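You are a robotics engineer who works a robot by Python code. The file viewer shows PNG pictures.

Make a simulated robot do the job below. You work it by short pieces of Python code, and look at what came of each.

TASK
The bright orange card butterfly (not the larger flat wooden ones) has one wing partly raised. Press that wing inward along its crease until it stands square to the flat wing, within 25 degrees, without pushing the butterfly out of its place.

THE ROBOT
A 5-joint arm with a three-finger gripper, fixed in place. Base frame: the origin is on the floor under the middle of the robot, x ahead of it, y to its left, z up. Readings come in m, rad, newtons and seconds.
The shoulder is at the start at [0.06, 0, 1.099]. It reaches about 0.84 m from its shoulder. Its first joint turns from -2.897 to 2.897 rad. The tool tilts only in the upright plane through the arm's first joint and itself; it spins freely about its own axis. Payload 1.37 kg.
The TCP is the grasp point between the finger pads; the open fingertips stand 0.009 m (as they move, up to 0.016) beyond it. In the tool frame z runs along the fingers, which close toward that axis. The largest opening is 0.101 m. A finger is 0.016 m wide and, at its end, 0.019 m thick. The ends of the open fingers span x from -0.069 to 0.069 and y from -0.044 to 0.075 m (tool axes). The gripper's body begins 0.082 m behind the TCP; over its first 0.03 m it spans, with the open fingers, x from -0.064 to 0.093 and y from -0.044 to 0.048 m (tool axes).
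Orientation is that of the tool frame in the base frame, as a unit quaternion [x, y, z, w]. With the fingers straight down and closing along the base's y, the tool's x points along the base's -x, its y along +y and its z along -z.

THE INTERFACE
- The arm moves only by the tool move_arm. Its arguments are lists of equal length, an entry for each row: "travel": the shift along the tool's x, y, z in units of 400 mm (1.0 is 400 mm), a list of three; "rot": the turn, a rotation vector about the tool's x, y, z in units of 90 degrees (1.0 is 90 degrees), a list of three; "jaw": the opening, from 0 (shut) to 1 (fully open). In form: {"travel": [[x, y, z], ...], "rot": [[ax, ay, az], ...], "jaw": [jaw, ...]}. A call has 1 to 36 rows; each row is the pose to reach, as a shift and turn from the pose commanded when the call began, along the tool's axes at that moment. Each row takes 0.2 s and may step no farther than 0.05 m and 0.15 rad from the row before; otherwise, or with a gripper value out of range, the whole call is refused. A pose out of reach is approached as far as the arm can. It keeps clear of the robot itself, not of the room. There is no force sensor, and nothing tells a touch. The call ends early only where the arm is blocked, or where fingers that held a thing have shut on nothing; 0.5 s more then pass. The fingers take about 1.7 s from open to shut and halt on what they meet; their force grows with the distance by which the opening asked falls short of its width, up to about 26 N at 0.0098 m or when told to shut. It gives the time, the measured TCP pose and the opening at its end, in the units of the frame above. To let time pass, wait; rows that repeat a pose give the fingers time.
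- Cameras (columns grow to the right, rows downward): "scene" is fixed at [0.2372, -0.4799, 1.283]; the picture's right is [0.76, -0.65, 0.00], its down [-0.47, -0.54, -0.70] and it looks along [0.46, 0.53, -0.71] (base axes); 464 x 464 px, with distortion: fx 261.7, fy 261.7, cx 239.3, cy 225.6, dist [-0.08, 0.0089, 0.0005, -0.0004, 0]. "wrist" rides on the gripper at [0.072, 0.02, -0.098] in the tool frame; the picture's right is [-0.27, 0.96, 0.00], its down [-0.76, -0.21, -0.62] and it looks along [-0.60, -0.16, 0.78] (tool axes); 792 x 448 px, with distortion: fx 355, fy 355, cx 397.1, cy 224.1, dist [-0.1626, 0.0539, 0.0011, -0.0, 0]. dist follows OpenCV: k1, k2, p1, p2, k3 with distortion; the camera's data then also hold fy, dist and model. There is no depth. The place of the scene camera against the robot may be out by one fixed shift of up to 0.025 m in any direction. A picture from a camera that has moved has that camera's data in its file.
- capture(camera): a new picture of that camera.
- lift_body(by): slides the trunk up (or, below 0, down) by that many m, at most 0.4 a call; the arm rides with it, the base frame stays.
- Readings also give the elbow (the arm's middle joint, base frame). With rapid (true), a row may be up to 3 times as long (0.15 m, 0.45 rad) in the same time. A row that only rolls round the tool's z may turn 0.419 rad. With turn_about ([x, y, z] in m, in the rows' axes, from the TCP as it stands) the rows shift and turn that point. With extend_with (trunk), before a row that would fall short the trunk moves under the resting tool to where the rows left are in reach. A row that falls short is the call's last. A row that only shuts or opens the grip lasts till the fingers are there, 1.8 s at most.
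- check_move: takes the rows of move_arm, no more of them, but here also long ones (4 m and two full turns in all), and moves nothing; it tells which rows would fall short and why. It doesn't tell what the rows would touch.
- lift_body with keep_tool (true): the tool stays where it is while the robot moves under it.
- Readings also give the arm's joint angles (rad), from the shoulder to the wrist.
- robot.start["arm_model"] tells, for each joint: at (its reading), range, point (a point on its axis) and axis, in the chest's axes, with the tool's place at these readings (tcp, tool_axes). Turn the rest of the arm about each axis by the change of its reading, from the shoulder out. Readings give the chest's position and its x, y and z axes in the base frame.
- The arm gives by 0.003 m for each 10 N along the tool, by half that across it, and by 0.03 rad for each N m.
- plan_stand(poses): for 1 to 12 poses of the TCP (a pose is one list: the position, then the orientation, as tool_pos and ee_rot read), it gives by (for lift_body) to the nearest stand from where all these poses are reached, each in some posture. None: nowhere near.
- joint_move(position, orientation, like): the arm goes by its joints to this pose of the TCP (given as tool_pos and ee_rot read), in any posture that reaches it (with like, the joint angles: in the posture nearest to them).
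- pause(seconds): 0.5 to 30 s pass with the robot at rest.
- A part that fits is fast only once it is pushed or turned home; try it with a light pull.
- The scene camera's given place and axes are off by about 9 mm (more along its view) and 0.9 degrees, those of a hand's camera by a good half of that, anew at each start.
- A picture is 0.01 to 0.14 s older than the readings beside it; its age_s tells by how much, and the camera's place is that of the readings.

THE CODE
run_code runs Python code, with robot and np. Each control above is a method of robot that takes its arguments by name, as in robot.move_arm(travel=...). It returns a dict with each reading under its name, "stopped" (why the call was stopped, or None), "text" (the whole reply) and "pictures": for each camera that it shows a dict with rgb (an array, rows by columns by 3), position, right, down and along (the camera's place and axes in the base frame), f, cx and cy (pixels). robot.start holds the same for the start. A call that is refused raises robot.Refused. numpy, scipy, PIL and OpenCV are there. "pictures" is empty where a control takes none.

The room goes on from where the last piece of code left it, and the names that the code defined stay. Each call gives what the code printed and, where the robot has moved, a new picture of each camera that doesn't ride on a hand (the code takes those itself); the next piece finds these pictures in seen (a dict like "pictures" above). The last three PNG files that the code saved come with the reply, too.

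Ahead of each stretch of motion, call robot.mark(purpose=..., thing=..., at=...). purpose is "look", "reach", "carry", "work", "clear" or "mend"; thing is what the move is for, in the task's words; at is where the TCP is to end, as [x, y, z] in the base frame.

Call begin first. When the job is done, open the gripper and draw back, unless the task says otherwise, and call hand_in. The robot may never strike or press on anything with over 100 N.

Request:
begin()

```text
The code runs in /workdir/runs/start0.
t: 0.0
tool_pos: [0.4949, 0.0856, 0.9849]
ee_rot: [0.0, 1.0, -0.001, 0.0]
grip_width: 0.0984
joint angles: [-0.192, 0.592, 0.0, 1.667, 0.0, 0.885, 0.192]
elbow: [0.273, 0.0402, 1.3592]
trunk travel left (down, up): [-0.498, 0.092]
chest position: [-0.001, 0.0012, 1.0977]
chest axes: [[1.0, -0.0002, -0.0001], [0.0002, 1.0, -0.0009], [0.0001, 0.0009, 1.0]]
at 0 s; pictures: scene
```

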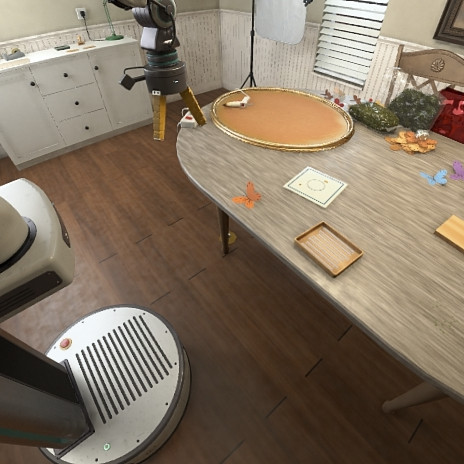

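```python
import cv2, json
from PIL import Image
s=robot.start
for k,v in s.items():
    if k!='pictures': print(k, v)
p=s['pictures']['scene']
print({k:v for k,v in p.items() if k!='rgb'})
w=robot.capture(camera='wrist')
pw=w['pictures']['wrist']
print({k:v for k,v in pw.items() if k!='rgb'})
Image.fromarray(pw['rgb']).save('w0.png')
Image.fromarray(p['rgb'][165:225,215:275]).resize((900,900),Image.BICUBIC).save('s0z.png')
Image.fromarray(p['rgb']).resize((928,928),Image.BICUBIC).save('s0.png')
```

```text
stopped None
text t: 0.0
tool_pos: [0.4949, 0.0856, 0.9849]
ee_rot: [0.0, 1.0, -0.001, 0.0]
grip_width: 0.0984
joint angles: [-0.192, 0.592, 0.0, 1.667, 0.0, 0.885, 0.192]
elbow: [0.273, 0.0402, 1.3592]
trunk travel left (down, up): [-0.498, 0.092]
chest position: [-0.001, 0.0012, 1.0977]
chest axes: [[1.0, -0.0002, -0.0001], [0.0002, 1.0, -0.0009], [0.0001, 0.0009, 1.0]]
t 0.0
tool_pos [0.4949, 0.0856, 0.9849]
ee_rot [0.0, 1.0, -0.001, 0.0]
grip_width 0.0984
joint angles [-0.192, 0.592, 0.0, 1.667, 0.0, 0.885, 0.192]
elbow [0.273, 0.0402, 1.3592]
trunk travel left (down, up) [-0.498, 0.092]
chest position [-0.001, 0.0012, 1.0977]
chest axes [[1.0, -0.0002, -0.0001], [0.0002, 1.0, -0.0009], [0.0001, 0.0009, 1.0]]
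arm_model {'at': [-0.19234, 0.59114, 0.0, 1.66609, 0.0, 0.88436, 0.19251], 'range': [[-2.86234, 2.86234], [-1.46608, 2.05949], [0.0, 0.0], [0.03491, 2.56563], [0.0, 0.0], [-2.00713, 2.00713], [-3.00197, 3.00197]], 'point': [[0.0599, -0.0009, -0.1563], [0.0599, -0.001, 0.0001], [0.1153, 0.0097, 0.0842], [0.2732, 0.0403, 0.2611], [0.3589, 0.057, 0.2348], [0.4948, 0.0835, 0.1214], [0.4948, 0.0836, 0.0514]], 'axis': [[0.0001, 0.0009, -1.0], [-0.1911, 0.9816, 0.0009], [0.0, 0.0, 0.0], [-0.1911, 0.9816, 0.0009], [0.0, 0.0, 0.0], [-0.1911, 0.9816, 0.0009], [0.0001, 0.0009, -1.0]], 'slides': [False, False, False, False, False, False, False], 'tcp': [0.4948, 0.0837, -0.1135], 'tool_axes': [[-1.0, 0.0002, -0.0001], [0.0002, 1.0, 0.0009], [0.0001, 0.0009, -1.0]]}
{'position': array([ 0.2372, -0.4799,  1.283 ]), 'right': array([ 0.7585, -0.6517,  0.    ]), 'down': array([-0.4656, -0.542 , -0.6996]), 'along': array([ 0.4559,  0.5306, -0.7145]), 'f': 261.7, 'cx': 239.3, 'cy': 225.6, 'fy': 261.7, 'dist': array([-0.08  ,  0.0089,  0.0005, -0.0004,  0.    ]), 'model': 'radial', 'age_s': 0.056}
{'position': array([0.4222, 0.1046, 1.083 ]), 'right': array([ 2.636e-01,  9.647e-01, -2.000e-04]), 'down': array([ 0.7557, -0.2063,  0.6215]), 'along': array([ 0.5996, -0.164 , -0.7833]), 'f': 355.0, 'cx': 397.1, 'cy': 224.1, 'fy': 355.0, 'dist': array([-0.1626,  0.0539,  0.0011, -0.    ,  0.    ]), 'model': 'radial', 'age_s': 0.015}
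at 0 s; pictures: w0.png, s0z.png, s0.png
```

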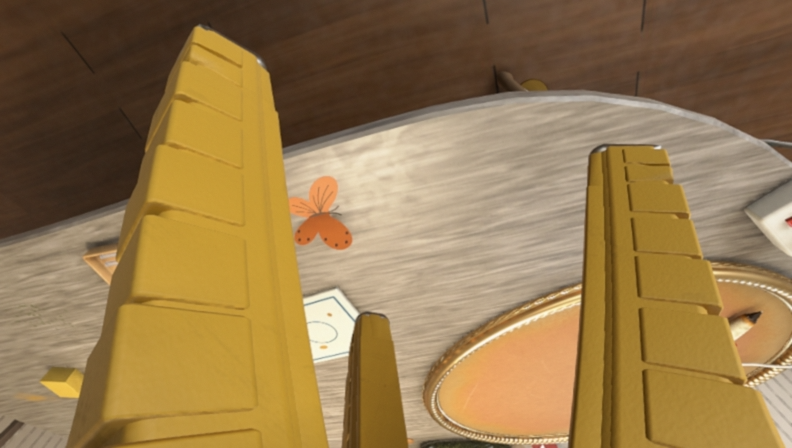

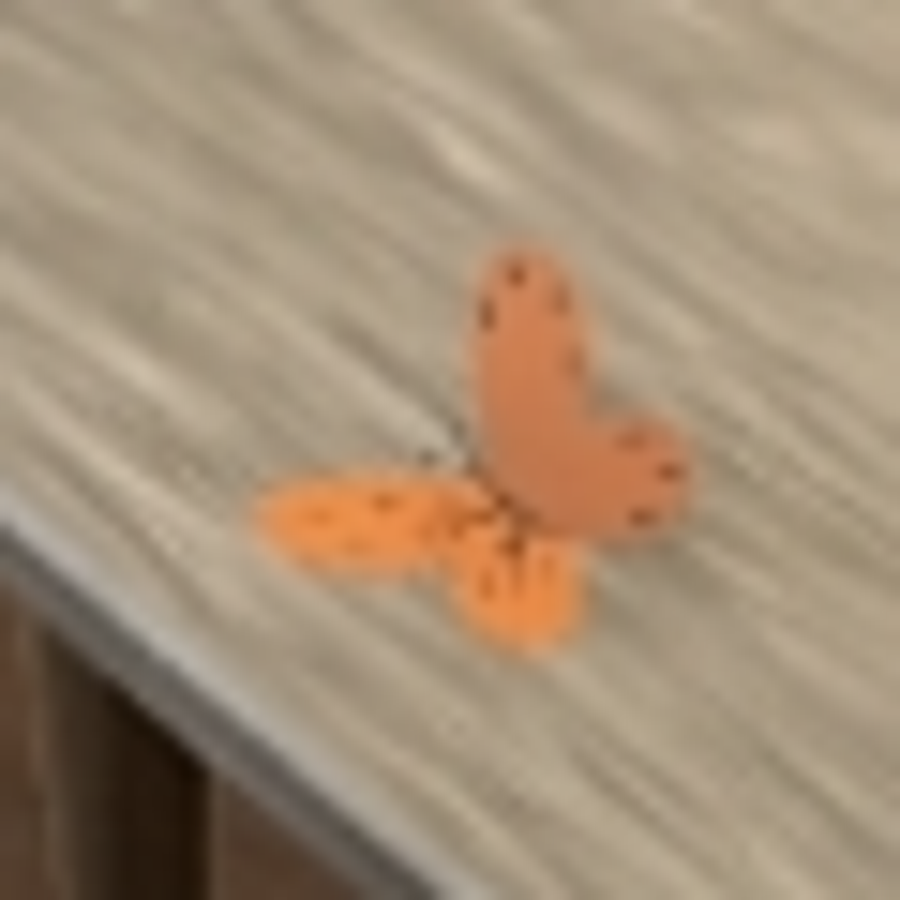

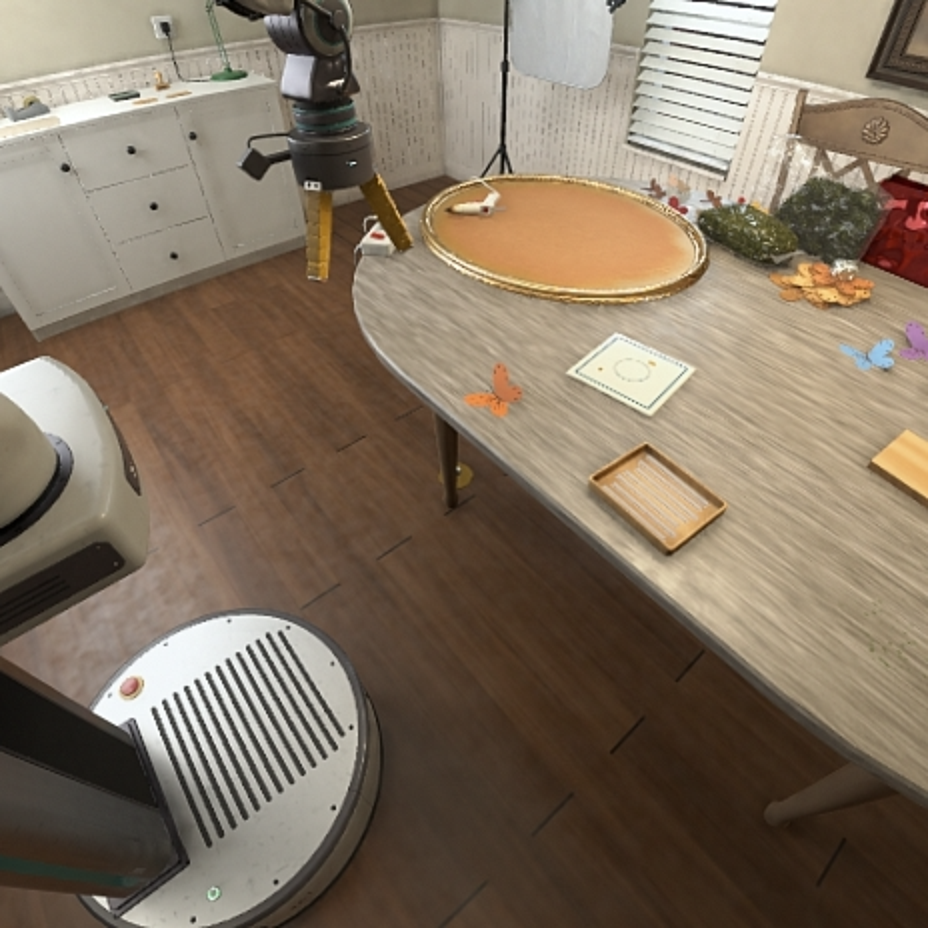

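```python
from scipy.spatial.transform import Rotation as R
def K(p): return np.array([[p['f'],0,p['cx']],[0,p['fy'],p['cy']],[0,0,1.]])
def Rm(p): return np.array([p['right'],p['down'],p['along']])
def ray(p,uv):
    n=cv2.undistortPointsIter(np.array([[uv]],float),K(p),np.array(p['dist']),None,None,(3,100,1e-9))[0,0]
    d=Rm(p).T@np.array([n[0],n[1],1]); return d/np.linalg.norm(d)
def proj(p,X):
    X=np.atleast_2d(np.array(X,float))
    c=(X-p['position'])@Rm(p).T
    return cv2.projectPoints(c,np.zeros(3),np.zeros(3),K(p),np.array(p['dist']))[0][:,0]
def tri(obs):
    A=np.zeros((3,3));b=np.zeros(3)
    for p,uv in obs:
        d=ray(p,uv);M=np.eye(3)-np.outer(d,d);A+=M;b+=M@p['position']
    X=np.linalg.solve(A,b)
    return X,[np.linalg.norm(np.cross(X-p['position'],ray(p,uv))) for p,uv in obs]
def onz(p,uv,z):
    d=ray(p,uv);return p['position']+d*(z-p['position'][2])/d[2]
def zoom(p,x0,y0,wd,ht,k,name,pts=None):
    im=np.array(Image.fromarray(p['rgb'][y0:y0+ht,x0:x0+wd]).resize((wd*k,ht*k),Image.BICUBIC))
    if pts is not None:
        for q in pts:
            cv2.circle(im,(int((q[0]-x0+.5)*k),int((q[1]-y0+.5)*k)),2,(0,0,255),-1)
    Image.fromarray(im).save(name)
ps0=p;pw0=pw
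zoom(pw0,275,165,90,90,10,'w0z.png')
zoom(ps0,110,50,110,110,8,'s0g.png')
```

```text
at 0 s; pictures: w0z.png, s0g.png
```

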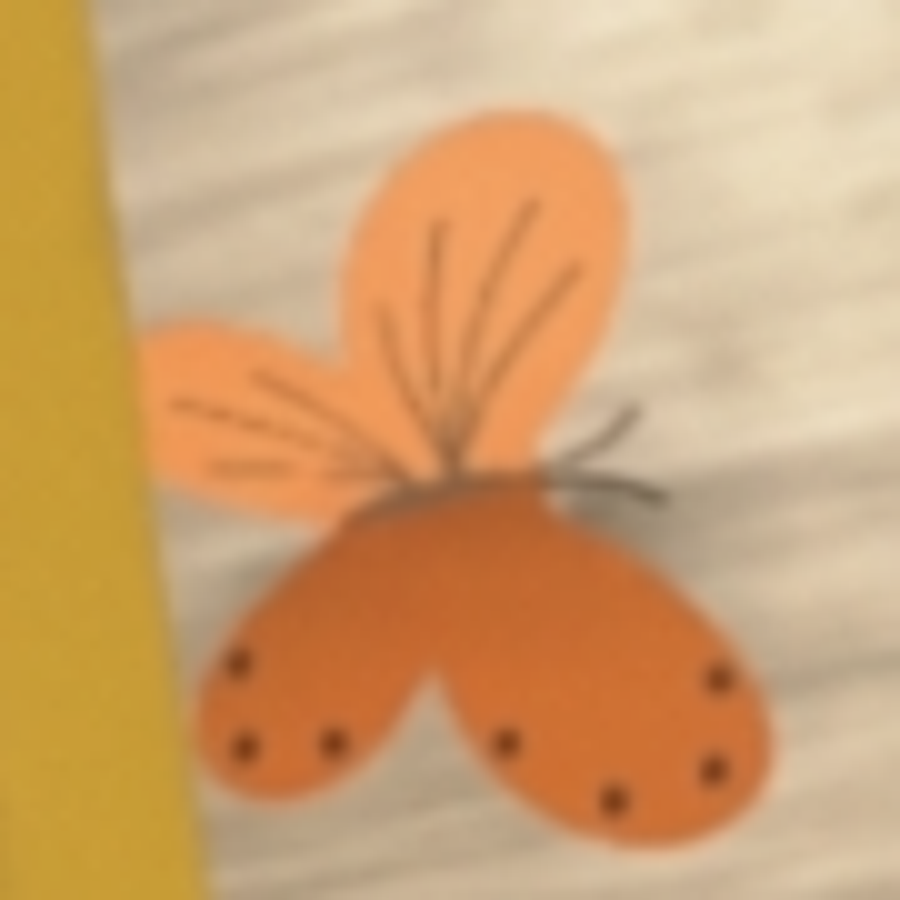

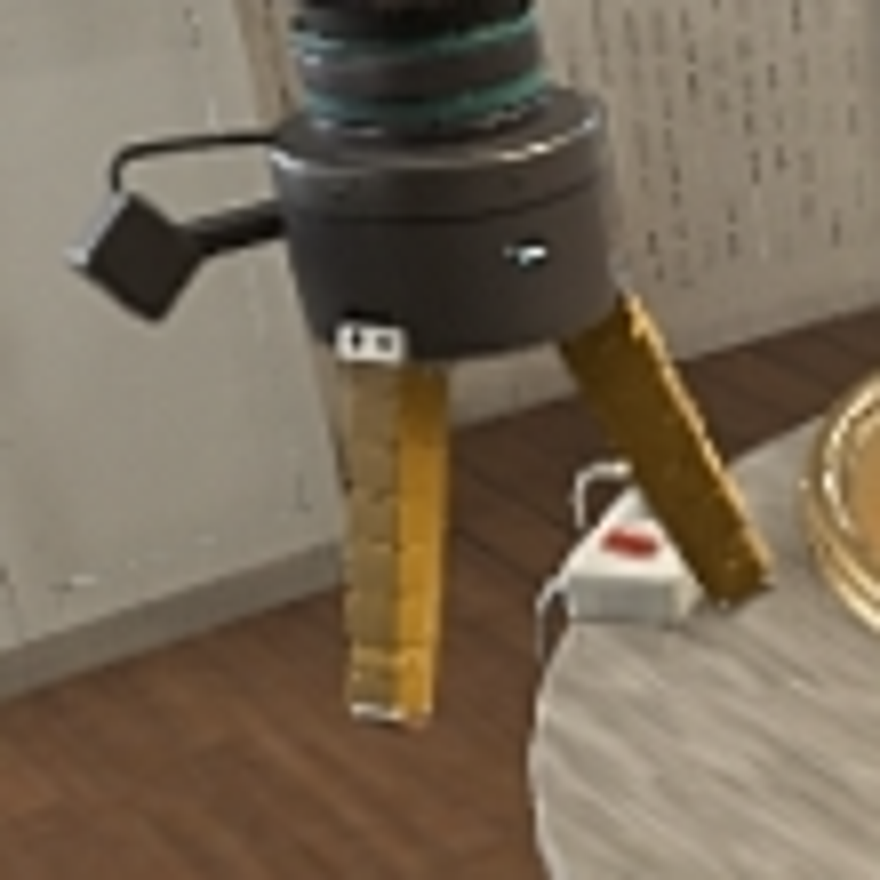

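```python
W=lambda x,y:(x/10+275-.5,y/10+165-.5)
S=lambda x,y:(x/15+215-.5,y/15+165-.5)
spw=[(720,678),(714,771),(614,801),(507,743),(334,744),(245,748),(238,663)]
sps=[(487,313),(516,274),(559,297),(572,360),(634,438),(671,470),(643,516)]
for a,b in zip(spw+[(636,408),(667,498),(432,668),(343,368)],sps+[(428,458),(455,432),(592,412),(447,565)]):
    X,e=tri([(pw0,W(*a)),(ps0,S(*b))]);print(np.round(X,4),np.round(e,4))
zoom(pw0,280,270,110,110,8,'a.png')
zoom(ps0,275,155,80,60,12,'b.png')
```

```text
[ 0.655  -0.0137  0.7994] [0.0153 0.0153]
[ 0.6612 -0.0157  0.807 ] [0.0152 0.0152]
[ 0.6619 -0.0275  0.8076] [0.0152 0.0152]
[ 0.6554 -0.0384  0.8019] [0.0151 0.0151]
[ 0.6533 -0.0593  0.797 ] [0.0144 0.0144]
[ 0.6525 -0.0701  0.7959] [0.0148 0.0148]
[ 0.6459 -0.0698  0.7883] [0.0144 0.0144]
[ 0.6339 -0.0185  0.7769] [0.0158 0.0158]
[ 0.6431 -0.0181  0.7794] [0.0144 0.0144]
[ 0.6512 -0.0467  0.7946] [0.0171 0.0171]
[ 0.6167 -0.0459  0.7784] [0.0135 0.0135]
at 0 s; pictures: a.png, b.png
```

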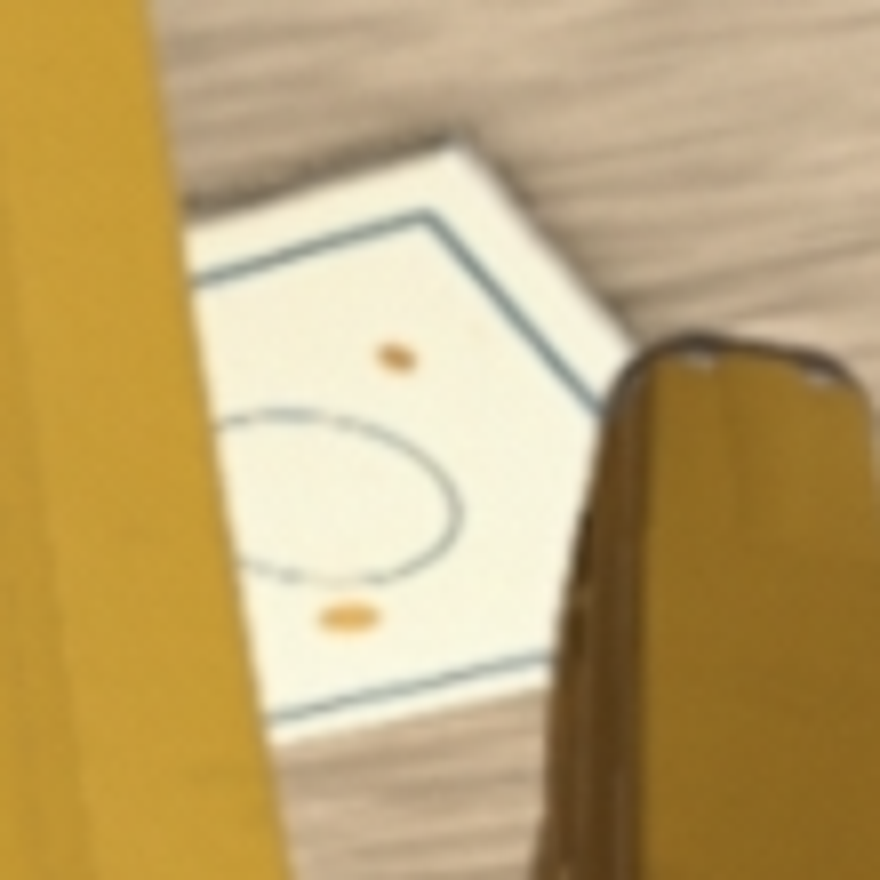

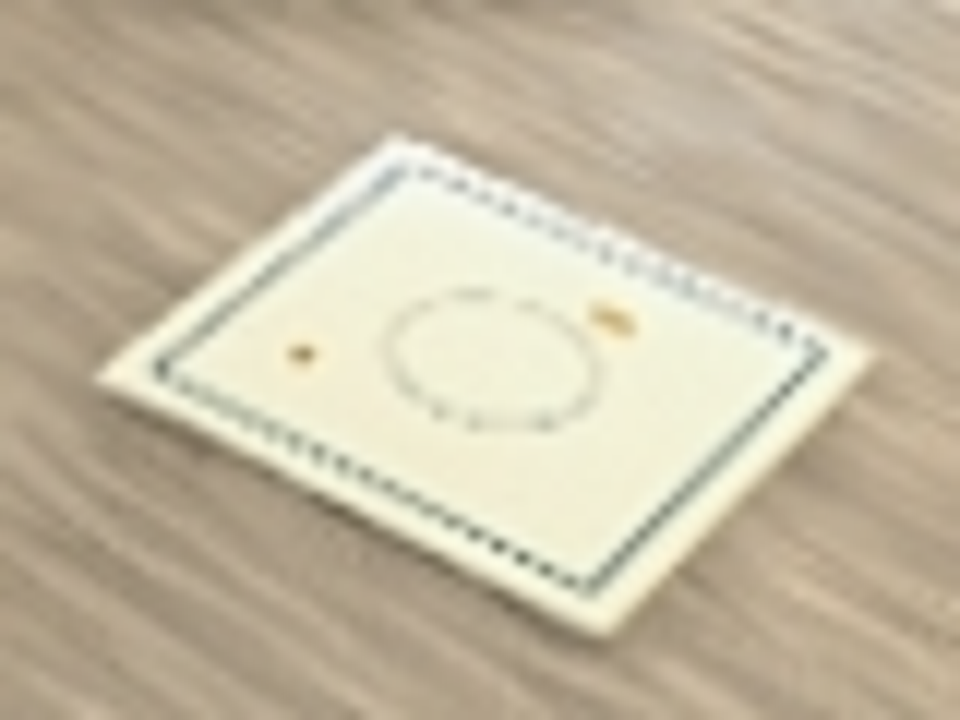

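```python
def Tof(r): return np.array(r['tool_pos']),R.from_quat(r['ee_rot']).as_matrix()
P0,R0=Tof(s)
tips=[]
for a in (90,-30,210):
    u=np.array([np.cos(np.radians(a)),np.sin(np.radians(a)),0]);v=np.array([-u[1],u[0],0])
    for r,z in ((0.057,0.009),(0.075,0.003)):
        for sg in(-1,1): tips.append(u*r+v*sg*0.008+[0,0,z])
tips=np.array(tips);tb=tips@R0.T+P0
print(np.round(proj(ps0,tb),1));print(np.round(proj(pw0,tb),1))
zoom(ps0,110,50,110,110,8,'a.png',proj(ps0,tb))
zoom(pw0,0,0,792,448,2,'b.png',proj(pw0,tb))
for a,b in [((395,357),(302,353)),((349,618),(612,320)),((428,213),(157,370))]:
    ua=(a[0]/8+280-.5,a[1]/8+270-.5);ub=(b[0]/12+275-.5,b[1]/12+155-.5)
    X,e=tri([(pw0,ua),(ps0,ub)]);d=ray(pw0,ua);print(X,e,pw0['position']+d*(d@(X-pw0['position'])))
for a,b in [((636,408),(428,458)),((343,368),(447,565))]:
    ua=W(*a);ub=S(*b)
    X,e=tri([(pw0,ua),(ps0,ub)]);d=ray(pw0,ua);print(X,e,pw0['position']+d*(d@(X-pw0['position'])))
```

```text
[[155.6 133.2]
 [161.1 131.3]
 [151.9 128.8]
 [157.4 126.9]
 [159.6 151.6]
 [153.8 150.6]
 [154.8 153.1]
 [148.8 152. ]
 [192.1 136.2]
 [192.5 139.1]
 [199.  133.3]
 [199.5 136.2]]
[[554.3 149.4]
 [554.7 187.5]
 [613.5 146.4]
 [609.5 186.2]
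 [255.8 116.2]
 [284.   79.5]
 [199.2  85.2]
 [225.8  42.4]
 [384.6 302.8]
 [351.1 297.1]
 [375.9 334.7]
 [343.8 329.6]]
[ 0.80514453 -0.09933578  0.7802847 ] [np.float64(0.014236882485591289), np.float64(0.014236882485591091)] [ 0.79595599 -0.09945478  0.76941063]
[ 0.88409198 -0.1429928   0.77871609] [np.float64(0.013473812128691703), np.float64(0.013473812128691504)] [ 0.87619317 -0.14360081  0.76781734]
[ 0.77041232 -0.07877256  0.77972606] [np.float64(0.014608481780190245), np.float64(0.014608481780190075)] [ 0.76052716 -0.07859349  0.76897156]
[ 0.6339115  -0.01850354  0.77690382] [np.float64(0.0157654851729616), np.float64(0.01576548517296141)] [ 0.62101651 -0.01660665  0.76803412]
[ 0.61672614 -0.04593909  0.77841948] [np.float64(0.013459119192447633), np.float64(0.013459119192447789)] [ 0.60556635 -0.04429963  0.77107651]
at 0 s; pictures: a.png, b.png
```

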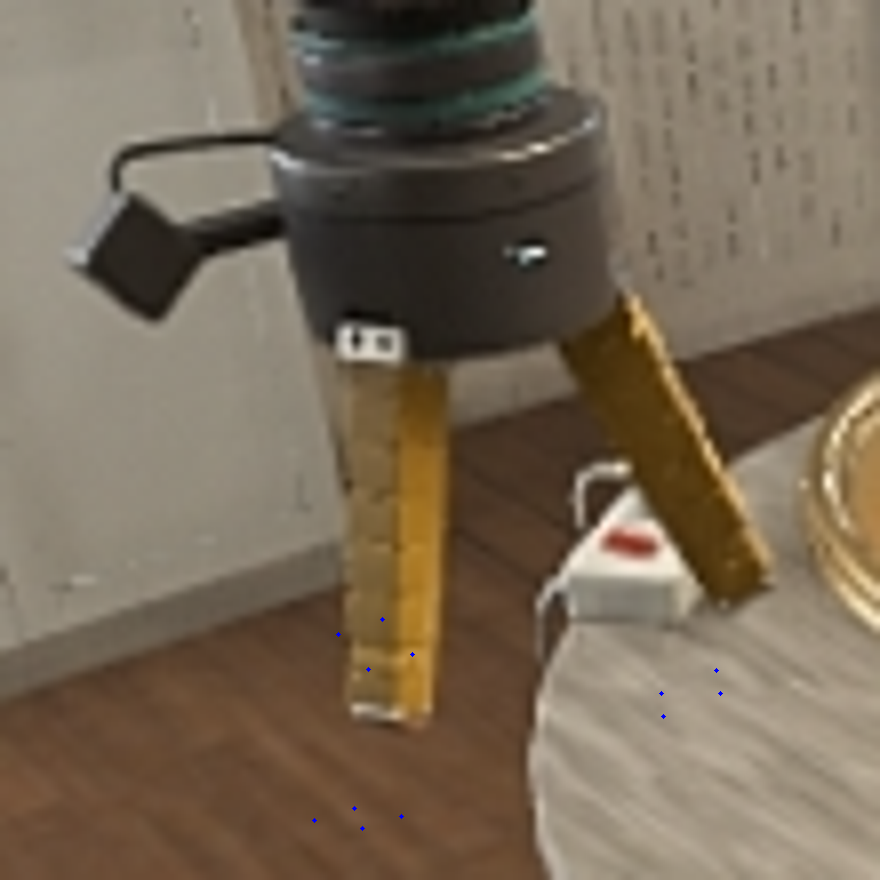

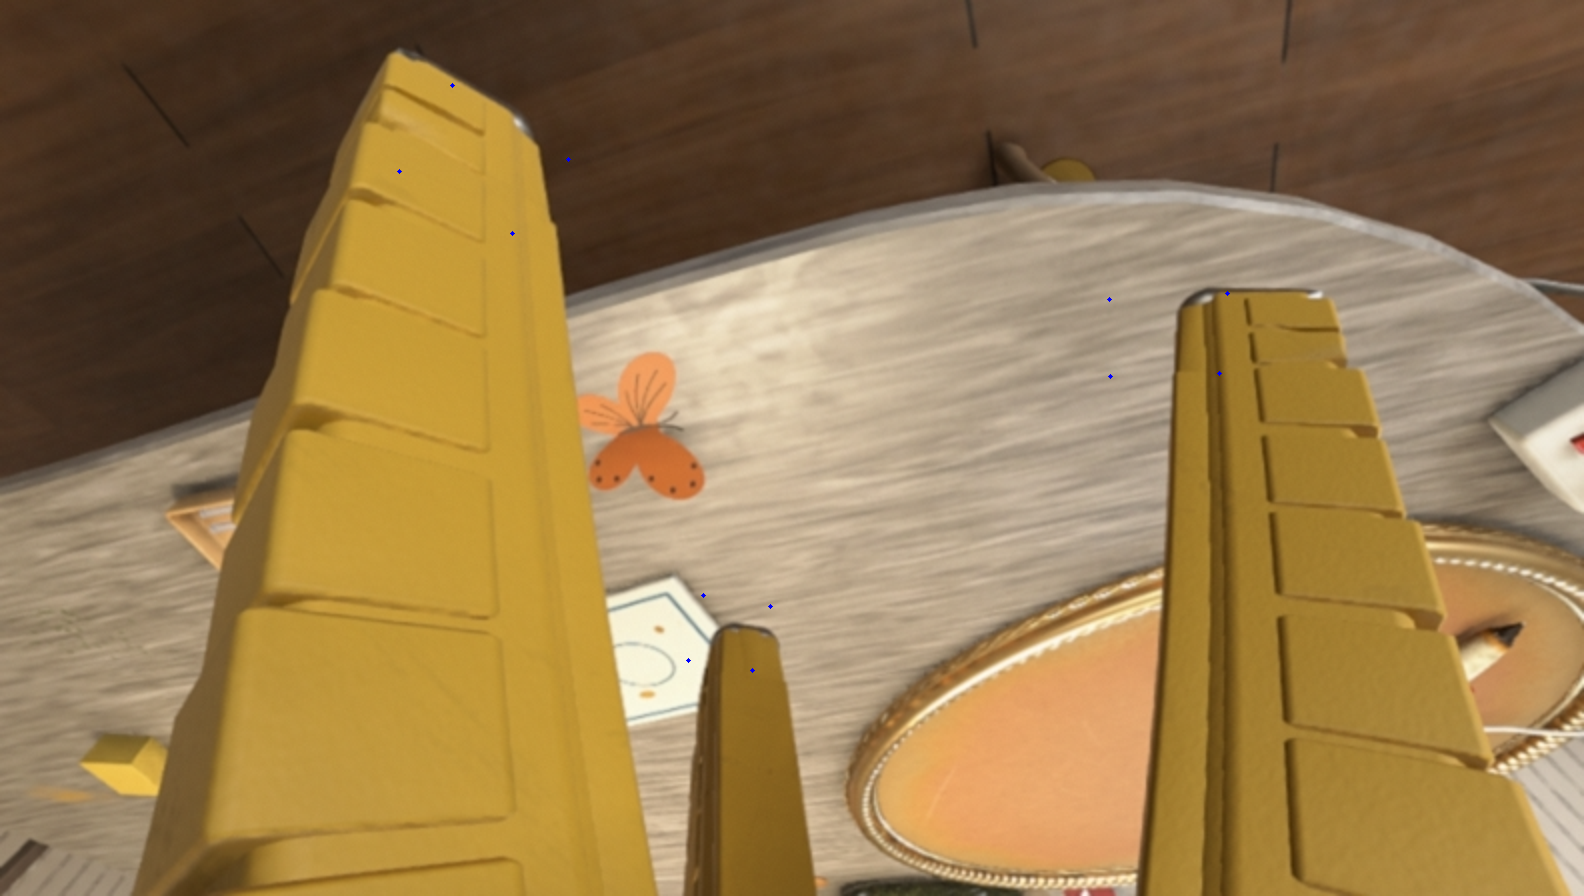

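```python
zoom(pw0,170,10,120,110,8,'a.png')
zoom(pw0,575,130,120,110,8,'b.png')
zoom(pw0,330,300,90,110,8,'c.png')
def tool_cam(p,r):
    P,Rt=Tof(r); q=dict(p); q['position']=Rt.T@(p['position']-P)
    for k in('right','down','along'): q[k]=Rt.T@p[k]
    return q
ct=tool_cam(pw0,s); print(ct['position'],Rm(ct))
for uv in [(589,152),(666,149),(575,447),(785,447)]:
    d=ray(ct,uv);print(ct['position']+d*(0.008-ct['position'][0])/d[0])
print(w.keys())
```

```text
[ 0.0727      0.01880376 -0.0981378 ] [[-0.2636      0.96469847 -0.0017294 ]
 [-0.7557     -0.20754259 -0.62108616]
 [-0.5996     -0.16243307  0.78362643]]
[0.008      0.06649609 0.00273195]
[ 0.008       0.08836875 -0.00477659]
[ 0.008       0.03039019 -0.08009636]
[ 0.008       0.05772952 -0.08274495]
dict_keys(['stopped', 'text', 'taken', 'pictures'])
at 0 s; pictures: a.png, b.png, c.png
```

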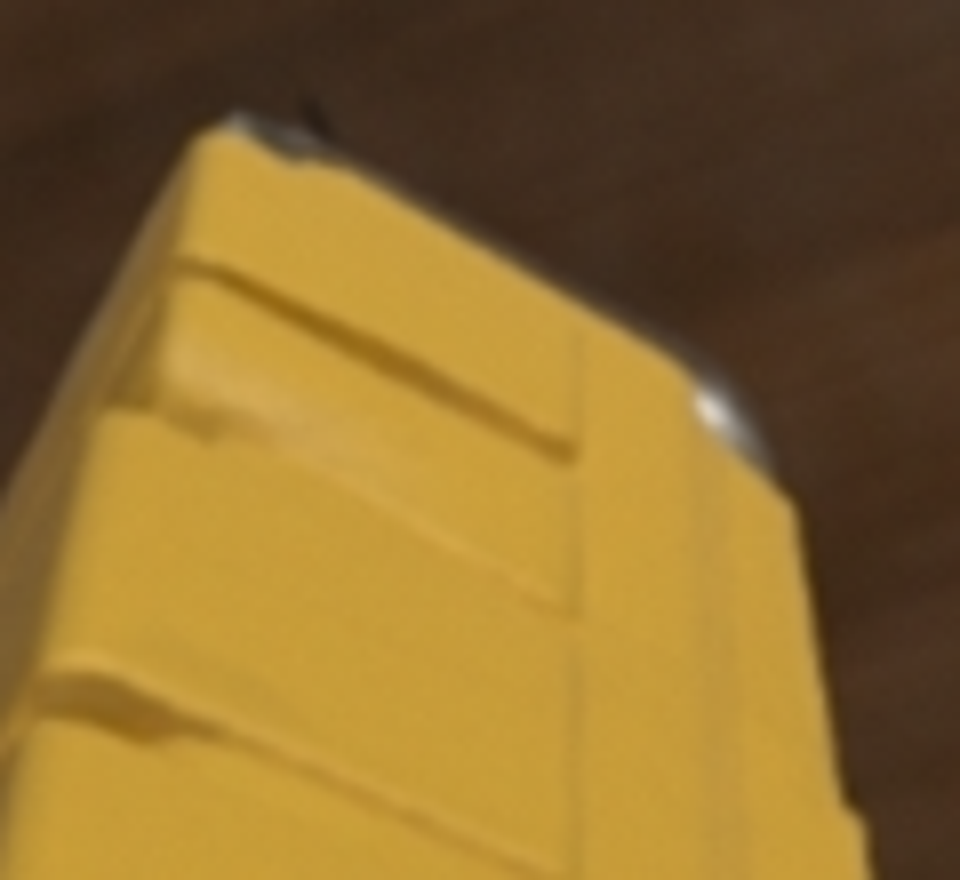

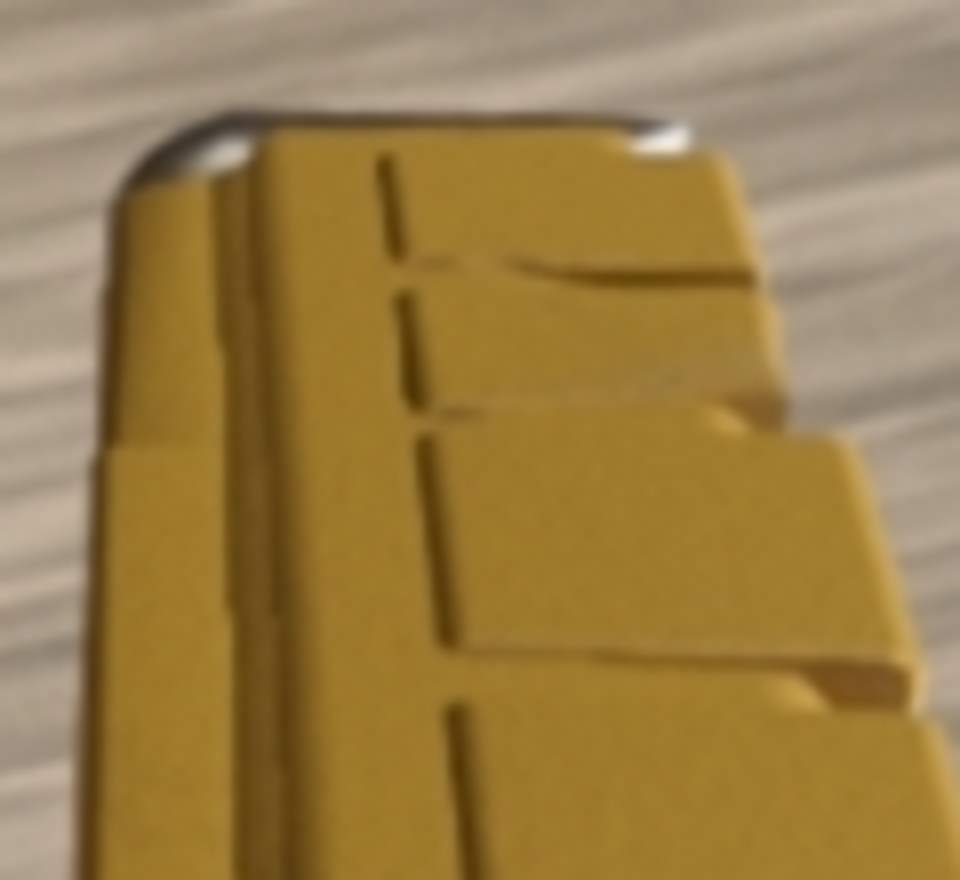

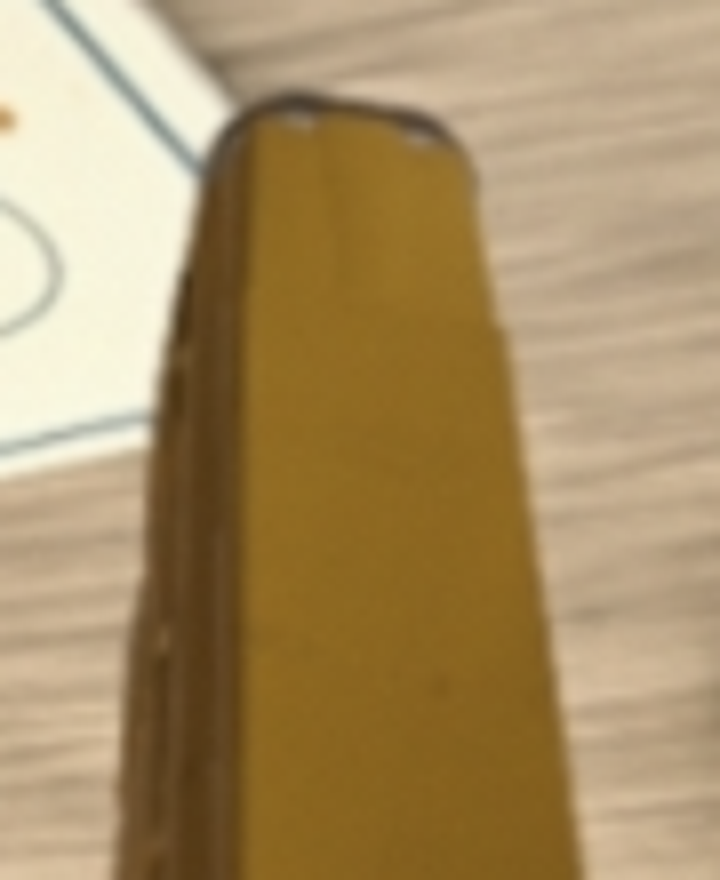

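```python
psc=dict(ps0); psc['position']=ps0['position']-0.012*ps0['right']+0.028*ps0['down']
Xs=[]
for a,b in zip(spw+[(636,408),(667,498),(432,668),(343,368)],sps+[(428,458),(455,432),(592,412),(447,565)]):
    X,e=tri([(pw0,W(*a)),(psc,S(*b))]);print(np.round(X,4),np.round(e,4));Xs.append(X)
Xs=np.array(Xs)
n=np.linalg.svd(Xs[:7]-Xs[:7].mean(0))[2][2];print(n,np.degrees(np.arccos(abs(n[2]))))
for a,b in [((395,357),(302,353)),((349,618),(612,320)),((428,213),(157,370))]:
    ua=(a[0]/8+280-.5,a[1]/8+270-.5);ub=(b[0]/12+275-.5,b[1]/12+155-.5)
    print(tri([(pw0,ua),(psc,ub)]))
for q in [(345,522),(545,478),(520,105),(140,330)]: print(onz(pw0,W(*q),0.775))
```

```text
[ 0.6501 -0.0157  0.7821] [0.0009 0.0009]
[ 0.6561 -0.0177  0.7902] [0.0007 0.0007]
[ 0.6567 -0.0298  0.791 ] [0.0007 0.0007]
[ 0.6502 -0.041   0.785 ] [0.0007 0.0007]
[ 0.6479 -0.0624  0.7803] [0. 0.]
[ 0.647  -0.0735  0.7792] [0.0003 0.0003]
[ 0.6405 -0.0732  0.7712] [0.0001 0.0001]
[ 0.6292 -0.021   0.7581] [0.0016 0.0016]
[ 0.6383 -0.0204  0.7611] [0.0002 0.0002]
[ 0.6461 -0.0496  0.7773] [0.0028 0.0028]
[ 0.6114 -0.0494  0.76  ] [0.0006 0.0006]
[-0.79174763  0.01136894  0.61074252] 52.356788278027445
(array([ 0.79982144, -0.1017163 ,  0.76562049]), [np.float64(0.0004190143581072169), np.float64(0.000419014358107384)])
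(array([ 0.87878329, -0.14542047,  0.7646769 ]), [np.float64(0.0011039436292669391), np.float64(0.0011039436292670228)])
(array([ 0.76519426, -0.08113731,  0.76457518]), [np.float64(4.7255243959764046e-05), np.float64(4.725524395987969e-05)])
[ 0.62236092 -0.05067919  0.775     ]
[ 0.62269038 -0.02690493  0.775     ]
[ 0.57831922 -0.01183348  0.775     ]
[ 0.59275793 -0.06161281  0.775     ]
at 0 s; pictures: none, as the robot has not moved
```

```python
Rdown=np.array([[-1,0,0],[0,1,0],[0,0,-1.]])
J1=np.array([0.0595,0.0])
def ori(P,yaw,tilt):
    az=np.arctan2(P[1]-J1[1],P[0]-J1[0])
    ax=np.array([-np.sin(az),np.cos(az),0])
    return R.from_rotvec(-np.radians(tilt)*ax).as_matrix()@R.from_euler('z',yaw,degrees=True).as_matrix()@Rdown
cmd={'P':np.array([0.4945,0.085,0.985]),'R':Rdown.copy(),'jaw':1.0,'yaw':0.,'tilt':0.}
def rows(poses):
    tr=[];ro=[];jw=[]
    for P,yaw,tilt,j in poses:
        Rt=ori(P,yaw,tilt)
        tr.append((cmd['R'].T@(np.array(P)-cmd['P'])/0.4).tolist())
        ro.append((R.from_matrix(cmd['R'].T@Rt).as_rotvec()/(np.pi/2)).tolist());jw.append(float(j))
    return dict(travel=tr,rot=ro,jaw=jw)
log=[dict(r=s,w=pw0,s=ps0,cmd=dict(cmd))]
def snap(r):
    wv=robot.capture(camera='wrist')['pictures']['wrist'];sv=robot.capture(camera='scene')['pictures']['scene']
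    log.append(dict(r=r,w=wv,s=sv,cmd=dict(cmd)));return wv
def run(poses):
    r=robot.move_arm(**rows(poses))
    P,yaw,tilt,j=poses[-1];cmd.update(P=np.array(P),R=ori(P,yaw,tilt),jaw=j,yaw=yaw,tilt=tilt)
    print(r['text']);print('stopped',r['stopped'],'cmd',cmd['P'])
    return snap(r)
def line(P,yaw,tilt,j,n):
    out=[]
    for i in range(1,n+1):
        u=i/n;u=u*u*(3-2*u)
        out.append((cmd['P']+(np.array(P)-cmd['P'])*u,cmd['yaw']+(yaw-cmd['yaw'])*u,cmd['tilt']+(tilt-cmd['tilt'])*u,cmd['jaw']+(j-cmd['jaw'])*u))
    return out
T1=[0.63,-0.04,0.885]
ps=line(T1,86,0,0.75,16)
print(robot.check_move(**rows(ps))['text'])
robot.mark(purpose='reach',thing='orange card butterfly',at=T1)
w1=run(ps)
zoom(w1,0,0,792,448,2,'a.png')
```

```text
every row is in reach
t: 3.9
tool_pos: [0.6306, -0.0402, 0.884]
ee_rot: [-0.682, 0.731, 0.0, -0.001]
grip_width: 0.0735
joint angles: [0.072, 1.141, 0.0, 0.899, 0.0, 1.103, -1.573]
elbow: [0.3811, -0.0238, 1.2074]
joints allow a turn about the tool's z of: [4.538, -1.396]
trunk travel left (down, up): [-0.498, 0.092]
chest position: [-0.0005, 0.0008, 1.0977]
chest axes: [[1.0, 0.0, -0.0006], [0.0, 1.0, -0.0006], [0.0006, 0.0006, 1.0]]
stopped None cmd [ 0.63  -0.04   0.885]
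at 4 s; pictures: scene, a.png
```

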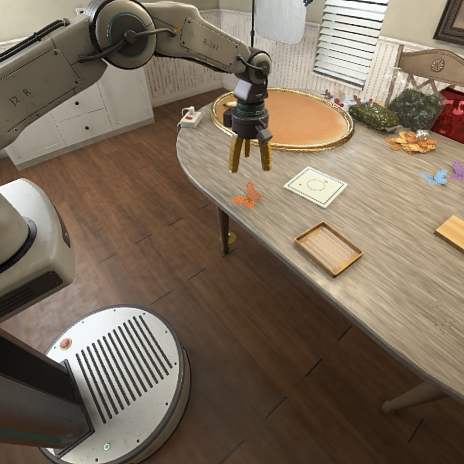

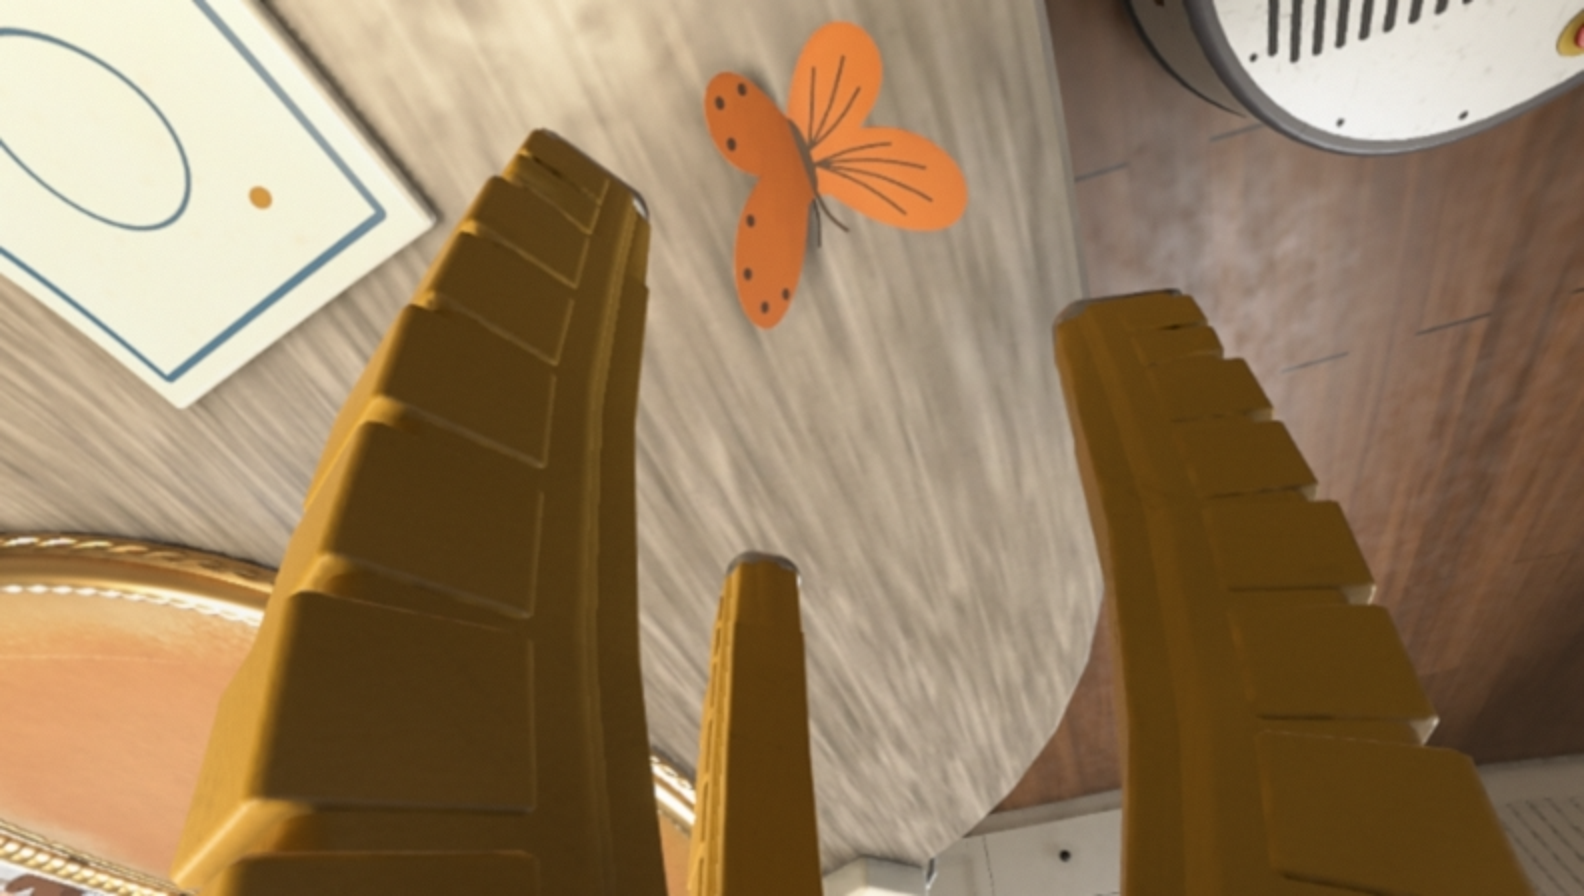

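```python
zoom(w1,340,0,160,170,6,'a.png')
zoom(log[1]['s'],215,120,80,100,10,'b.png')
zoom(w1,60,70,180,150,5,'c.png')
print({k:v for k,v in w1.items() if k!='rgb'})
```

```text
{'position': array([ 0.6066, -0.1123,  0.9817]), 'right': array([-0.9436,  0.3309,  0.002 ]), 'down': array([0.2611, 0.7408, 0.619 ]), 'along': array([ 0.2033,  0.5846, -0.7854]), 'f': 355.0, 'cx': 397.1, 'cy': 224.1, 'fy': 355.0, 'dist': array([-0.1626,  0.0539,  0.0011, -0.    ,  0.    ]), 'model': 'radial', 'age_s': 0.039}
at 4 s; pictures: a.png, b.png, c.png
```

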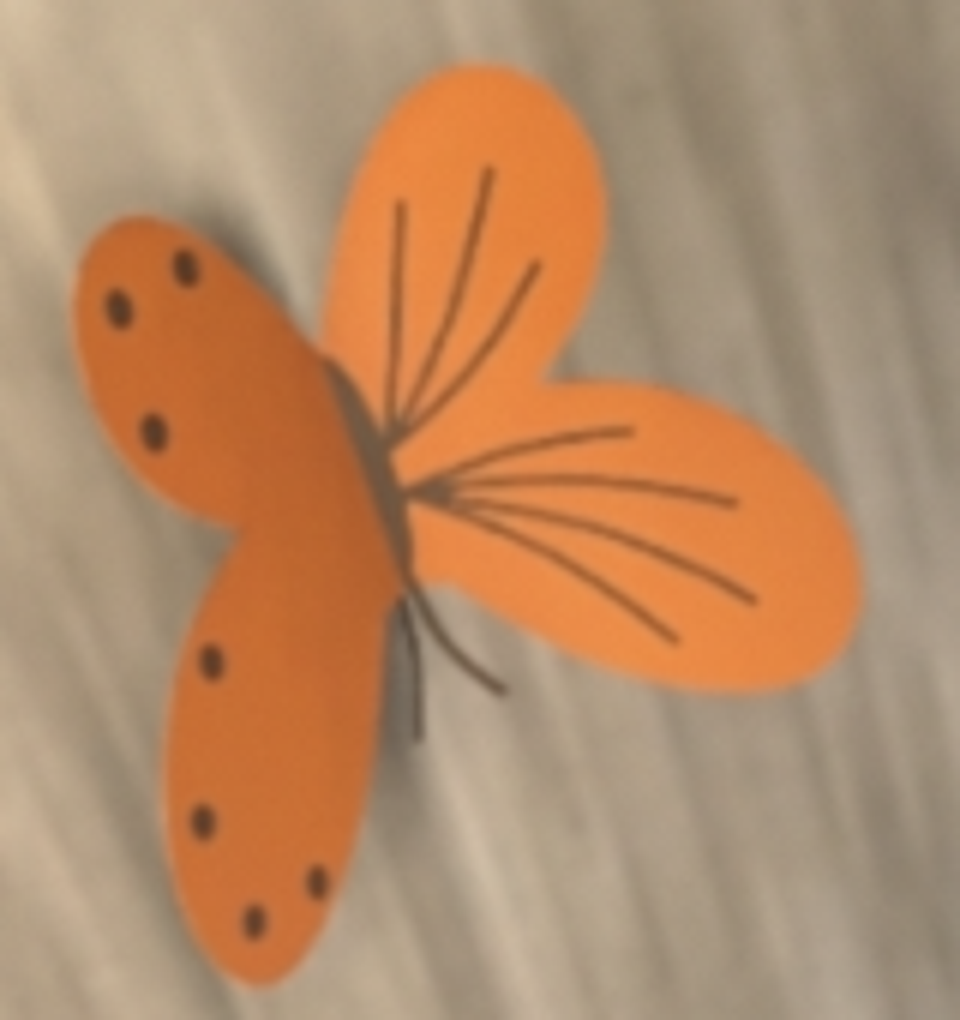

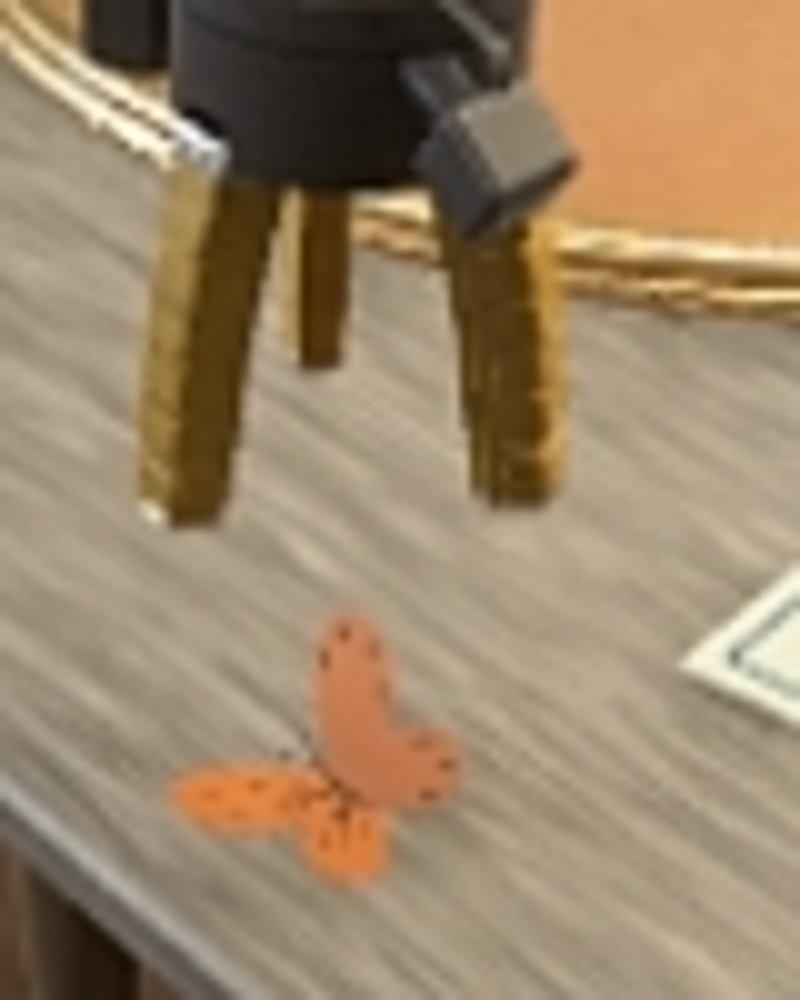

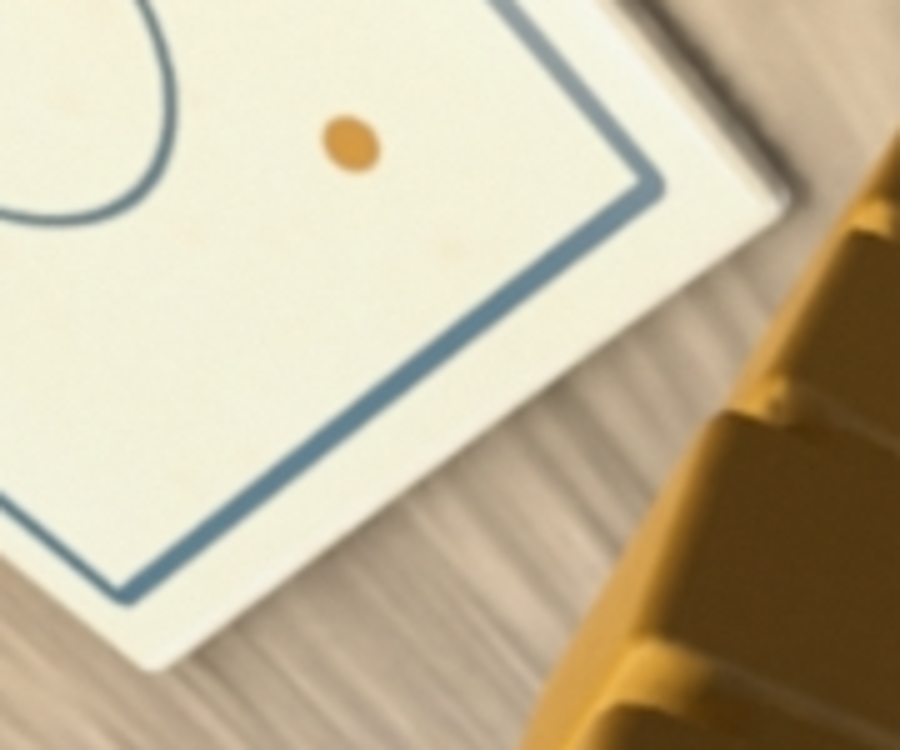

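```python
from scipy.optimize import least_squares
Z=lambda x0,y0,k:(lambda x,y:(x/k+x0-.5,y/k+y0-.5))
obs=[] # (name, cam, idx, uv, sigma)
def add(cam,i,f,d,sig):
    for k,v in d.items(): obs.append((k,cam,i,np.array(f(*v)),sig))
add('w',0,W,{f's{i}':q for i,q in enumerate(spw)},0.25)
add('s',0,S,{f's{i}':q for i,q in enumerate(sps)},0.4)
add('w',1,Z(340,0,6),{f's{i}':q for i,q in enumerate([(318,883),(255,922),(203,822),(211,662),(154,433),(119,309),(185,268)])},0.25)
add('w',0,W,dict(v0=(582,264),v1=(537,201),v2=(439,220),v3=(381,303),v4=(252,373),v5=(172,403),v6=(205,469),a0=(638,406),a1=(668,498),nf=(343,372),nr=(434,664)),0.5)
add('w',1,Z(340,0,6),dict(v0=(680,642),v1=(758,603),v2=(738,503),v3=(635,431),v4=(539,261),v5=(490,166),v6=(401,200),a0=(507,693),a1=(418,742),nf=(541,381),nr=(243,528)),0.5)
add('w',0,Z(280,270,8),dict(c0=(395,357),c1=(349,618),c2=(428,214)),0.3)
add('s',0,Z(275,155,12),dict(c0=(302,353),c1=(612,320),c2=(157,370),c3=(402,167)),0.4)
add('w',1,Z(60,70,5),dict(c0=(351,143),c2=(654,186),c3=(123,597)),0.3)
def pert(p,t,rv):
    # t, rv in camera axes
    q=dict(p);M=Rm(p);U,_,Vt=np.linalg.svd(M);M=U@Vt
    q['position']=p['position']+M.T@t
    M2=(M.T@R.from_rotvec(rv).as_matrix()).T
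    q['right'],q['down'],q['along']=M2;return q
def BA(extra=None,x_extra=[]):
    names=sorted({o[0] for o in obs});N=len(log)
    X0=[tri([(log[o[2]][o[1]] if o[1]=='w' else psc,o[3]) for o in obs if o[0]==n])[0] for n in names]
    ne=len(x_extra)
    def unpack(x):
        cw=[pert(log[i]['w'],x[0:3]+x[12+6*i:15+6*i],x[3:6]+x[15+6*i:18+6*i]) for i in range(N)]
        cs=pert(ps0,x[6:9],x[9:12]);k=12+6*N
        return cw,cs,dict(zip(names,x[k:k+3*len(names)].reshape(-1,3))),x[k+3*len(names):]
    def f(x):
        cw,cs,X,xe=unpack(x)
        r=[x[0:3]/0.0035,x[3:6]/0.006,x[6:9]/0.015,x[9:12]/0.01]
        e=x[12:12+6*N].reshape(-1,6);r+=[(e[:,:3]/0.0005).ravel(),(e[:,3:]/0.0015).ravel()]
        for n,c,i,uv,sg in obs: r.append((proj(cw[i] if c=='w' else cs,X[n])[0]-uv)/sg)
        zs=np.array([X[n][2] for n in names if n[0]=='v' or n in('nf',)]);r.append((zs-zs.mean())/0.0003)
        zc=np.array([X[n][2] for n in names if n[0]=='c']);r.append((zc-zc.mean())/0.0002);r.append([(zc.mean()-zs.mean()-0.001)/0.001])
        if extra: r.append(extra(x,cw,cs,X,xe))
        return np.concatenate(r)
    x0=np.concatenate([np.zeros(12+6*N),np.ravel(X0),x_extra])
    so=least_squares(f,x0,x_scale=0.001)
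    sd=np.sqrt(np.diag(np.linalg.inv(so.jac.T@so.jac)))
    print('cost',so.cost,len(so.fun)-len(x0));print('wrist',so.x[:6].round(4),sd[:6].round(4));print('scene',so.x[6:12].round(4))
    return so,sd,unpack(so.x)
so,sd,(cw,cs,X,_)=BA()
for n in X: print(n,X[n].round(4))
Sx=np.array([X[f's{i}'] for i in range(7)]);n=np.linalg.svd(Sx-Sx.mean(0))[2][2];print(n,np.degrees(np.arccos(abs(n[2]))))
print(Rm(ct).T@so.x[:3], sd[-3:])
```

```text
cost 15.823667035142197 53
wrist [-0.0054  0.0057  0.0038  0.0044 -0.0034  0.0026] [0.0014 0.0028 0.003  0.0029 0.004  0.0047]
scene [-0.0083  0.0215 -0.0068 -0.0083 -0.0026 -0.0023]
a0 [ 0.6251 -0.0248  0.7657]
a1 [ 0.6353 -0.0244  0.7699]
c0 [ 0.7973 -0.1065  0.7694]
c1 [ 0.8745 -0.1496  0.7693]
c2 [ 0.7621 -0.0854  0.7694]
c3 [ 0.8885 -0.0667  0.7693]
nf [ 0.6122 -0.0547  0.7657]
nr [ 0.643  -0.0543  0.7798]
s0 [ 0.6476 -0.0207  0.7879]
s1 [ 0.6533 -0.0226  0.7962]
s2 [ 0.654  -0.0343  0.797 ]
s3 [ 0.6489 -0.0461  0.7894]
s4 [ 0.6465 -0.0668  0.7858]
s5 [ 0.6455 -0.0778  0.7844]
s6 [ 0.6397 -0.0778  0.7761]
v0 [ 0.6063 -0.0242  0.7656]
v1 [ 0.5975 -0.0258  0.7657]
v2 [ 0.5969 -0.0366  0.7657]
v3 [ 0.6049 -0.0469  0.7657]
v4 [ 0.6092 -0.0654  0.7656]
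v5 [ 0.6108 -0.0753  0.7656]
v6 [ 0.6197 -0.0752  0.7657]
[-0.82142201 -0.00535403  0.57029573] 55.22914983783236
[-0.00522437 -0.00699499 -0.00056073] [0.00114199 0.00174035 0.00422856]
at 4 s; pictures: none, as the robot has not moved
```

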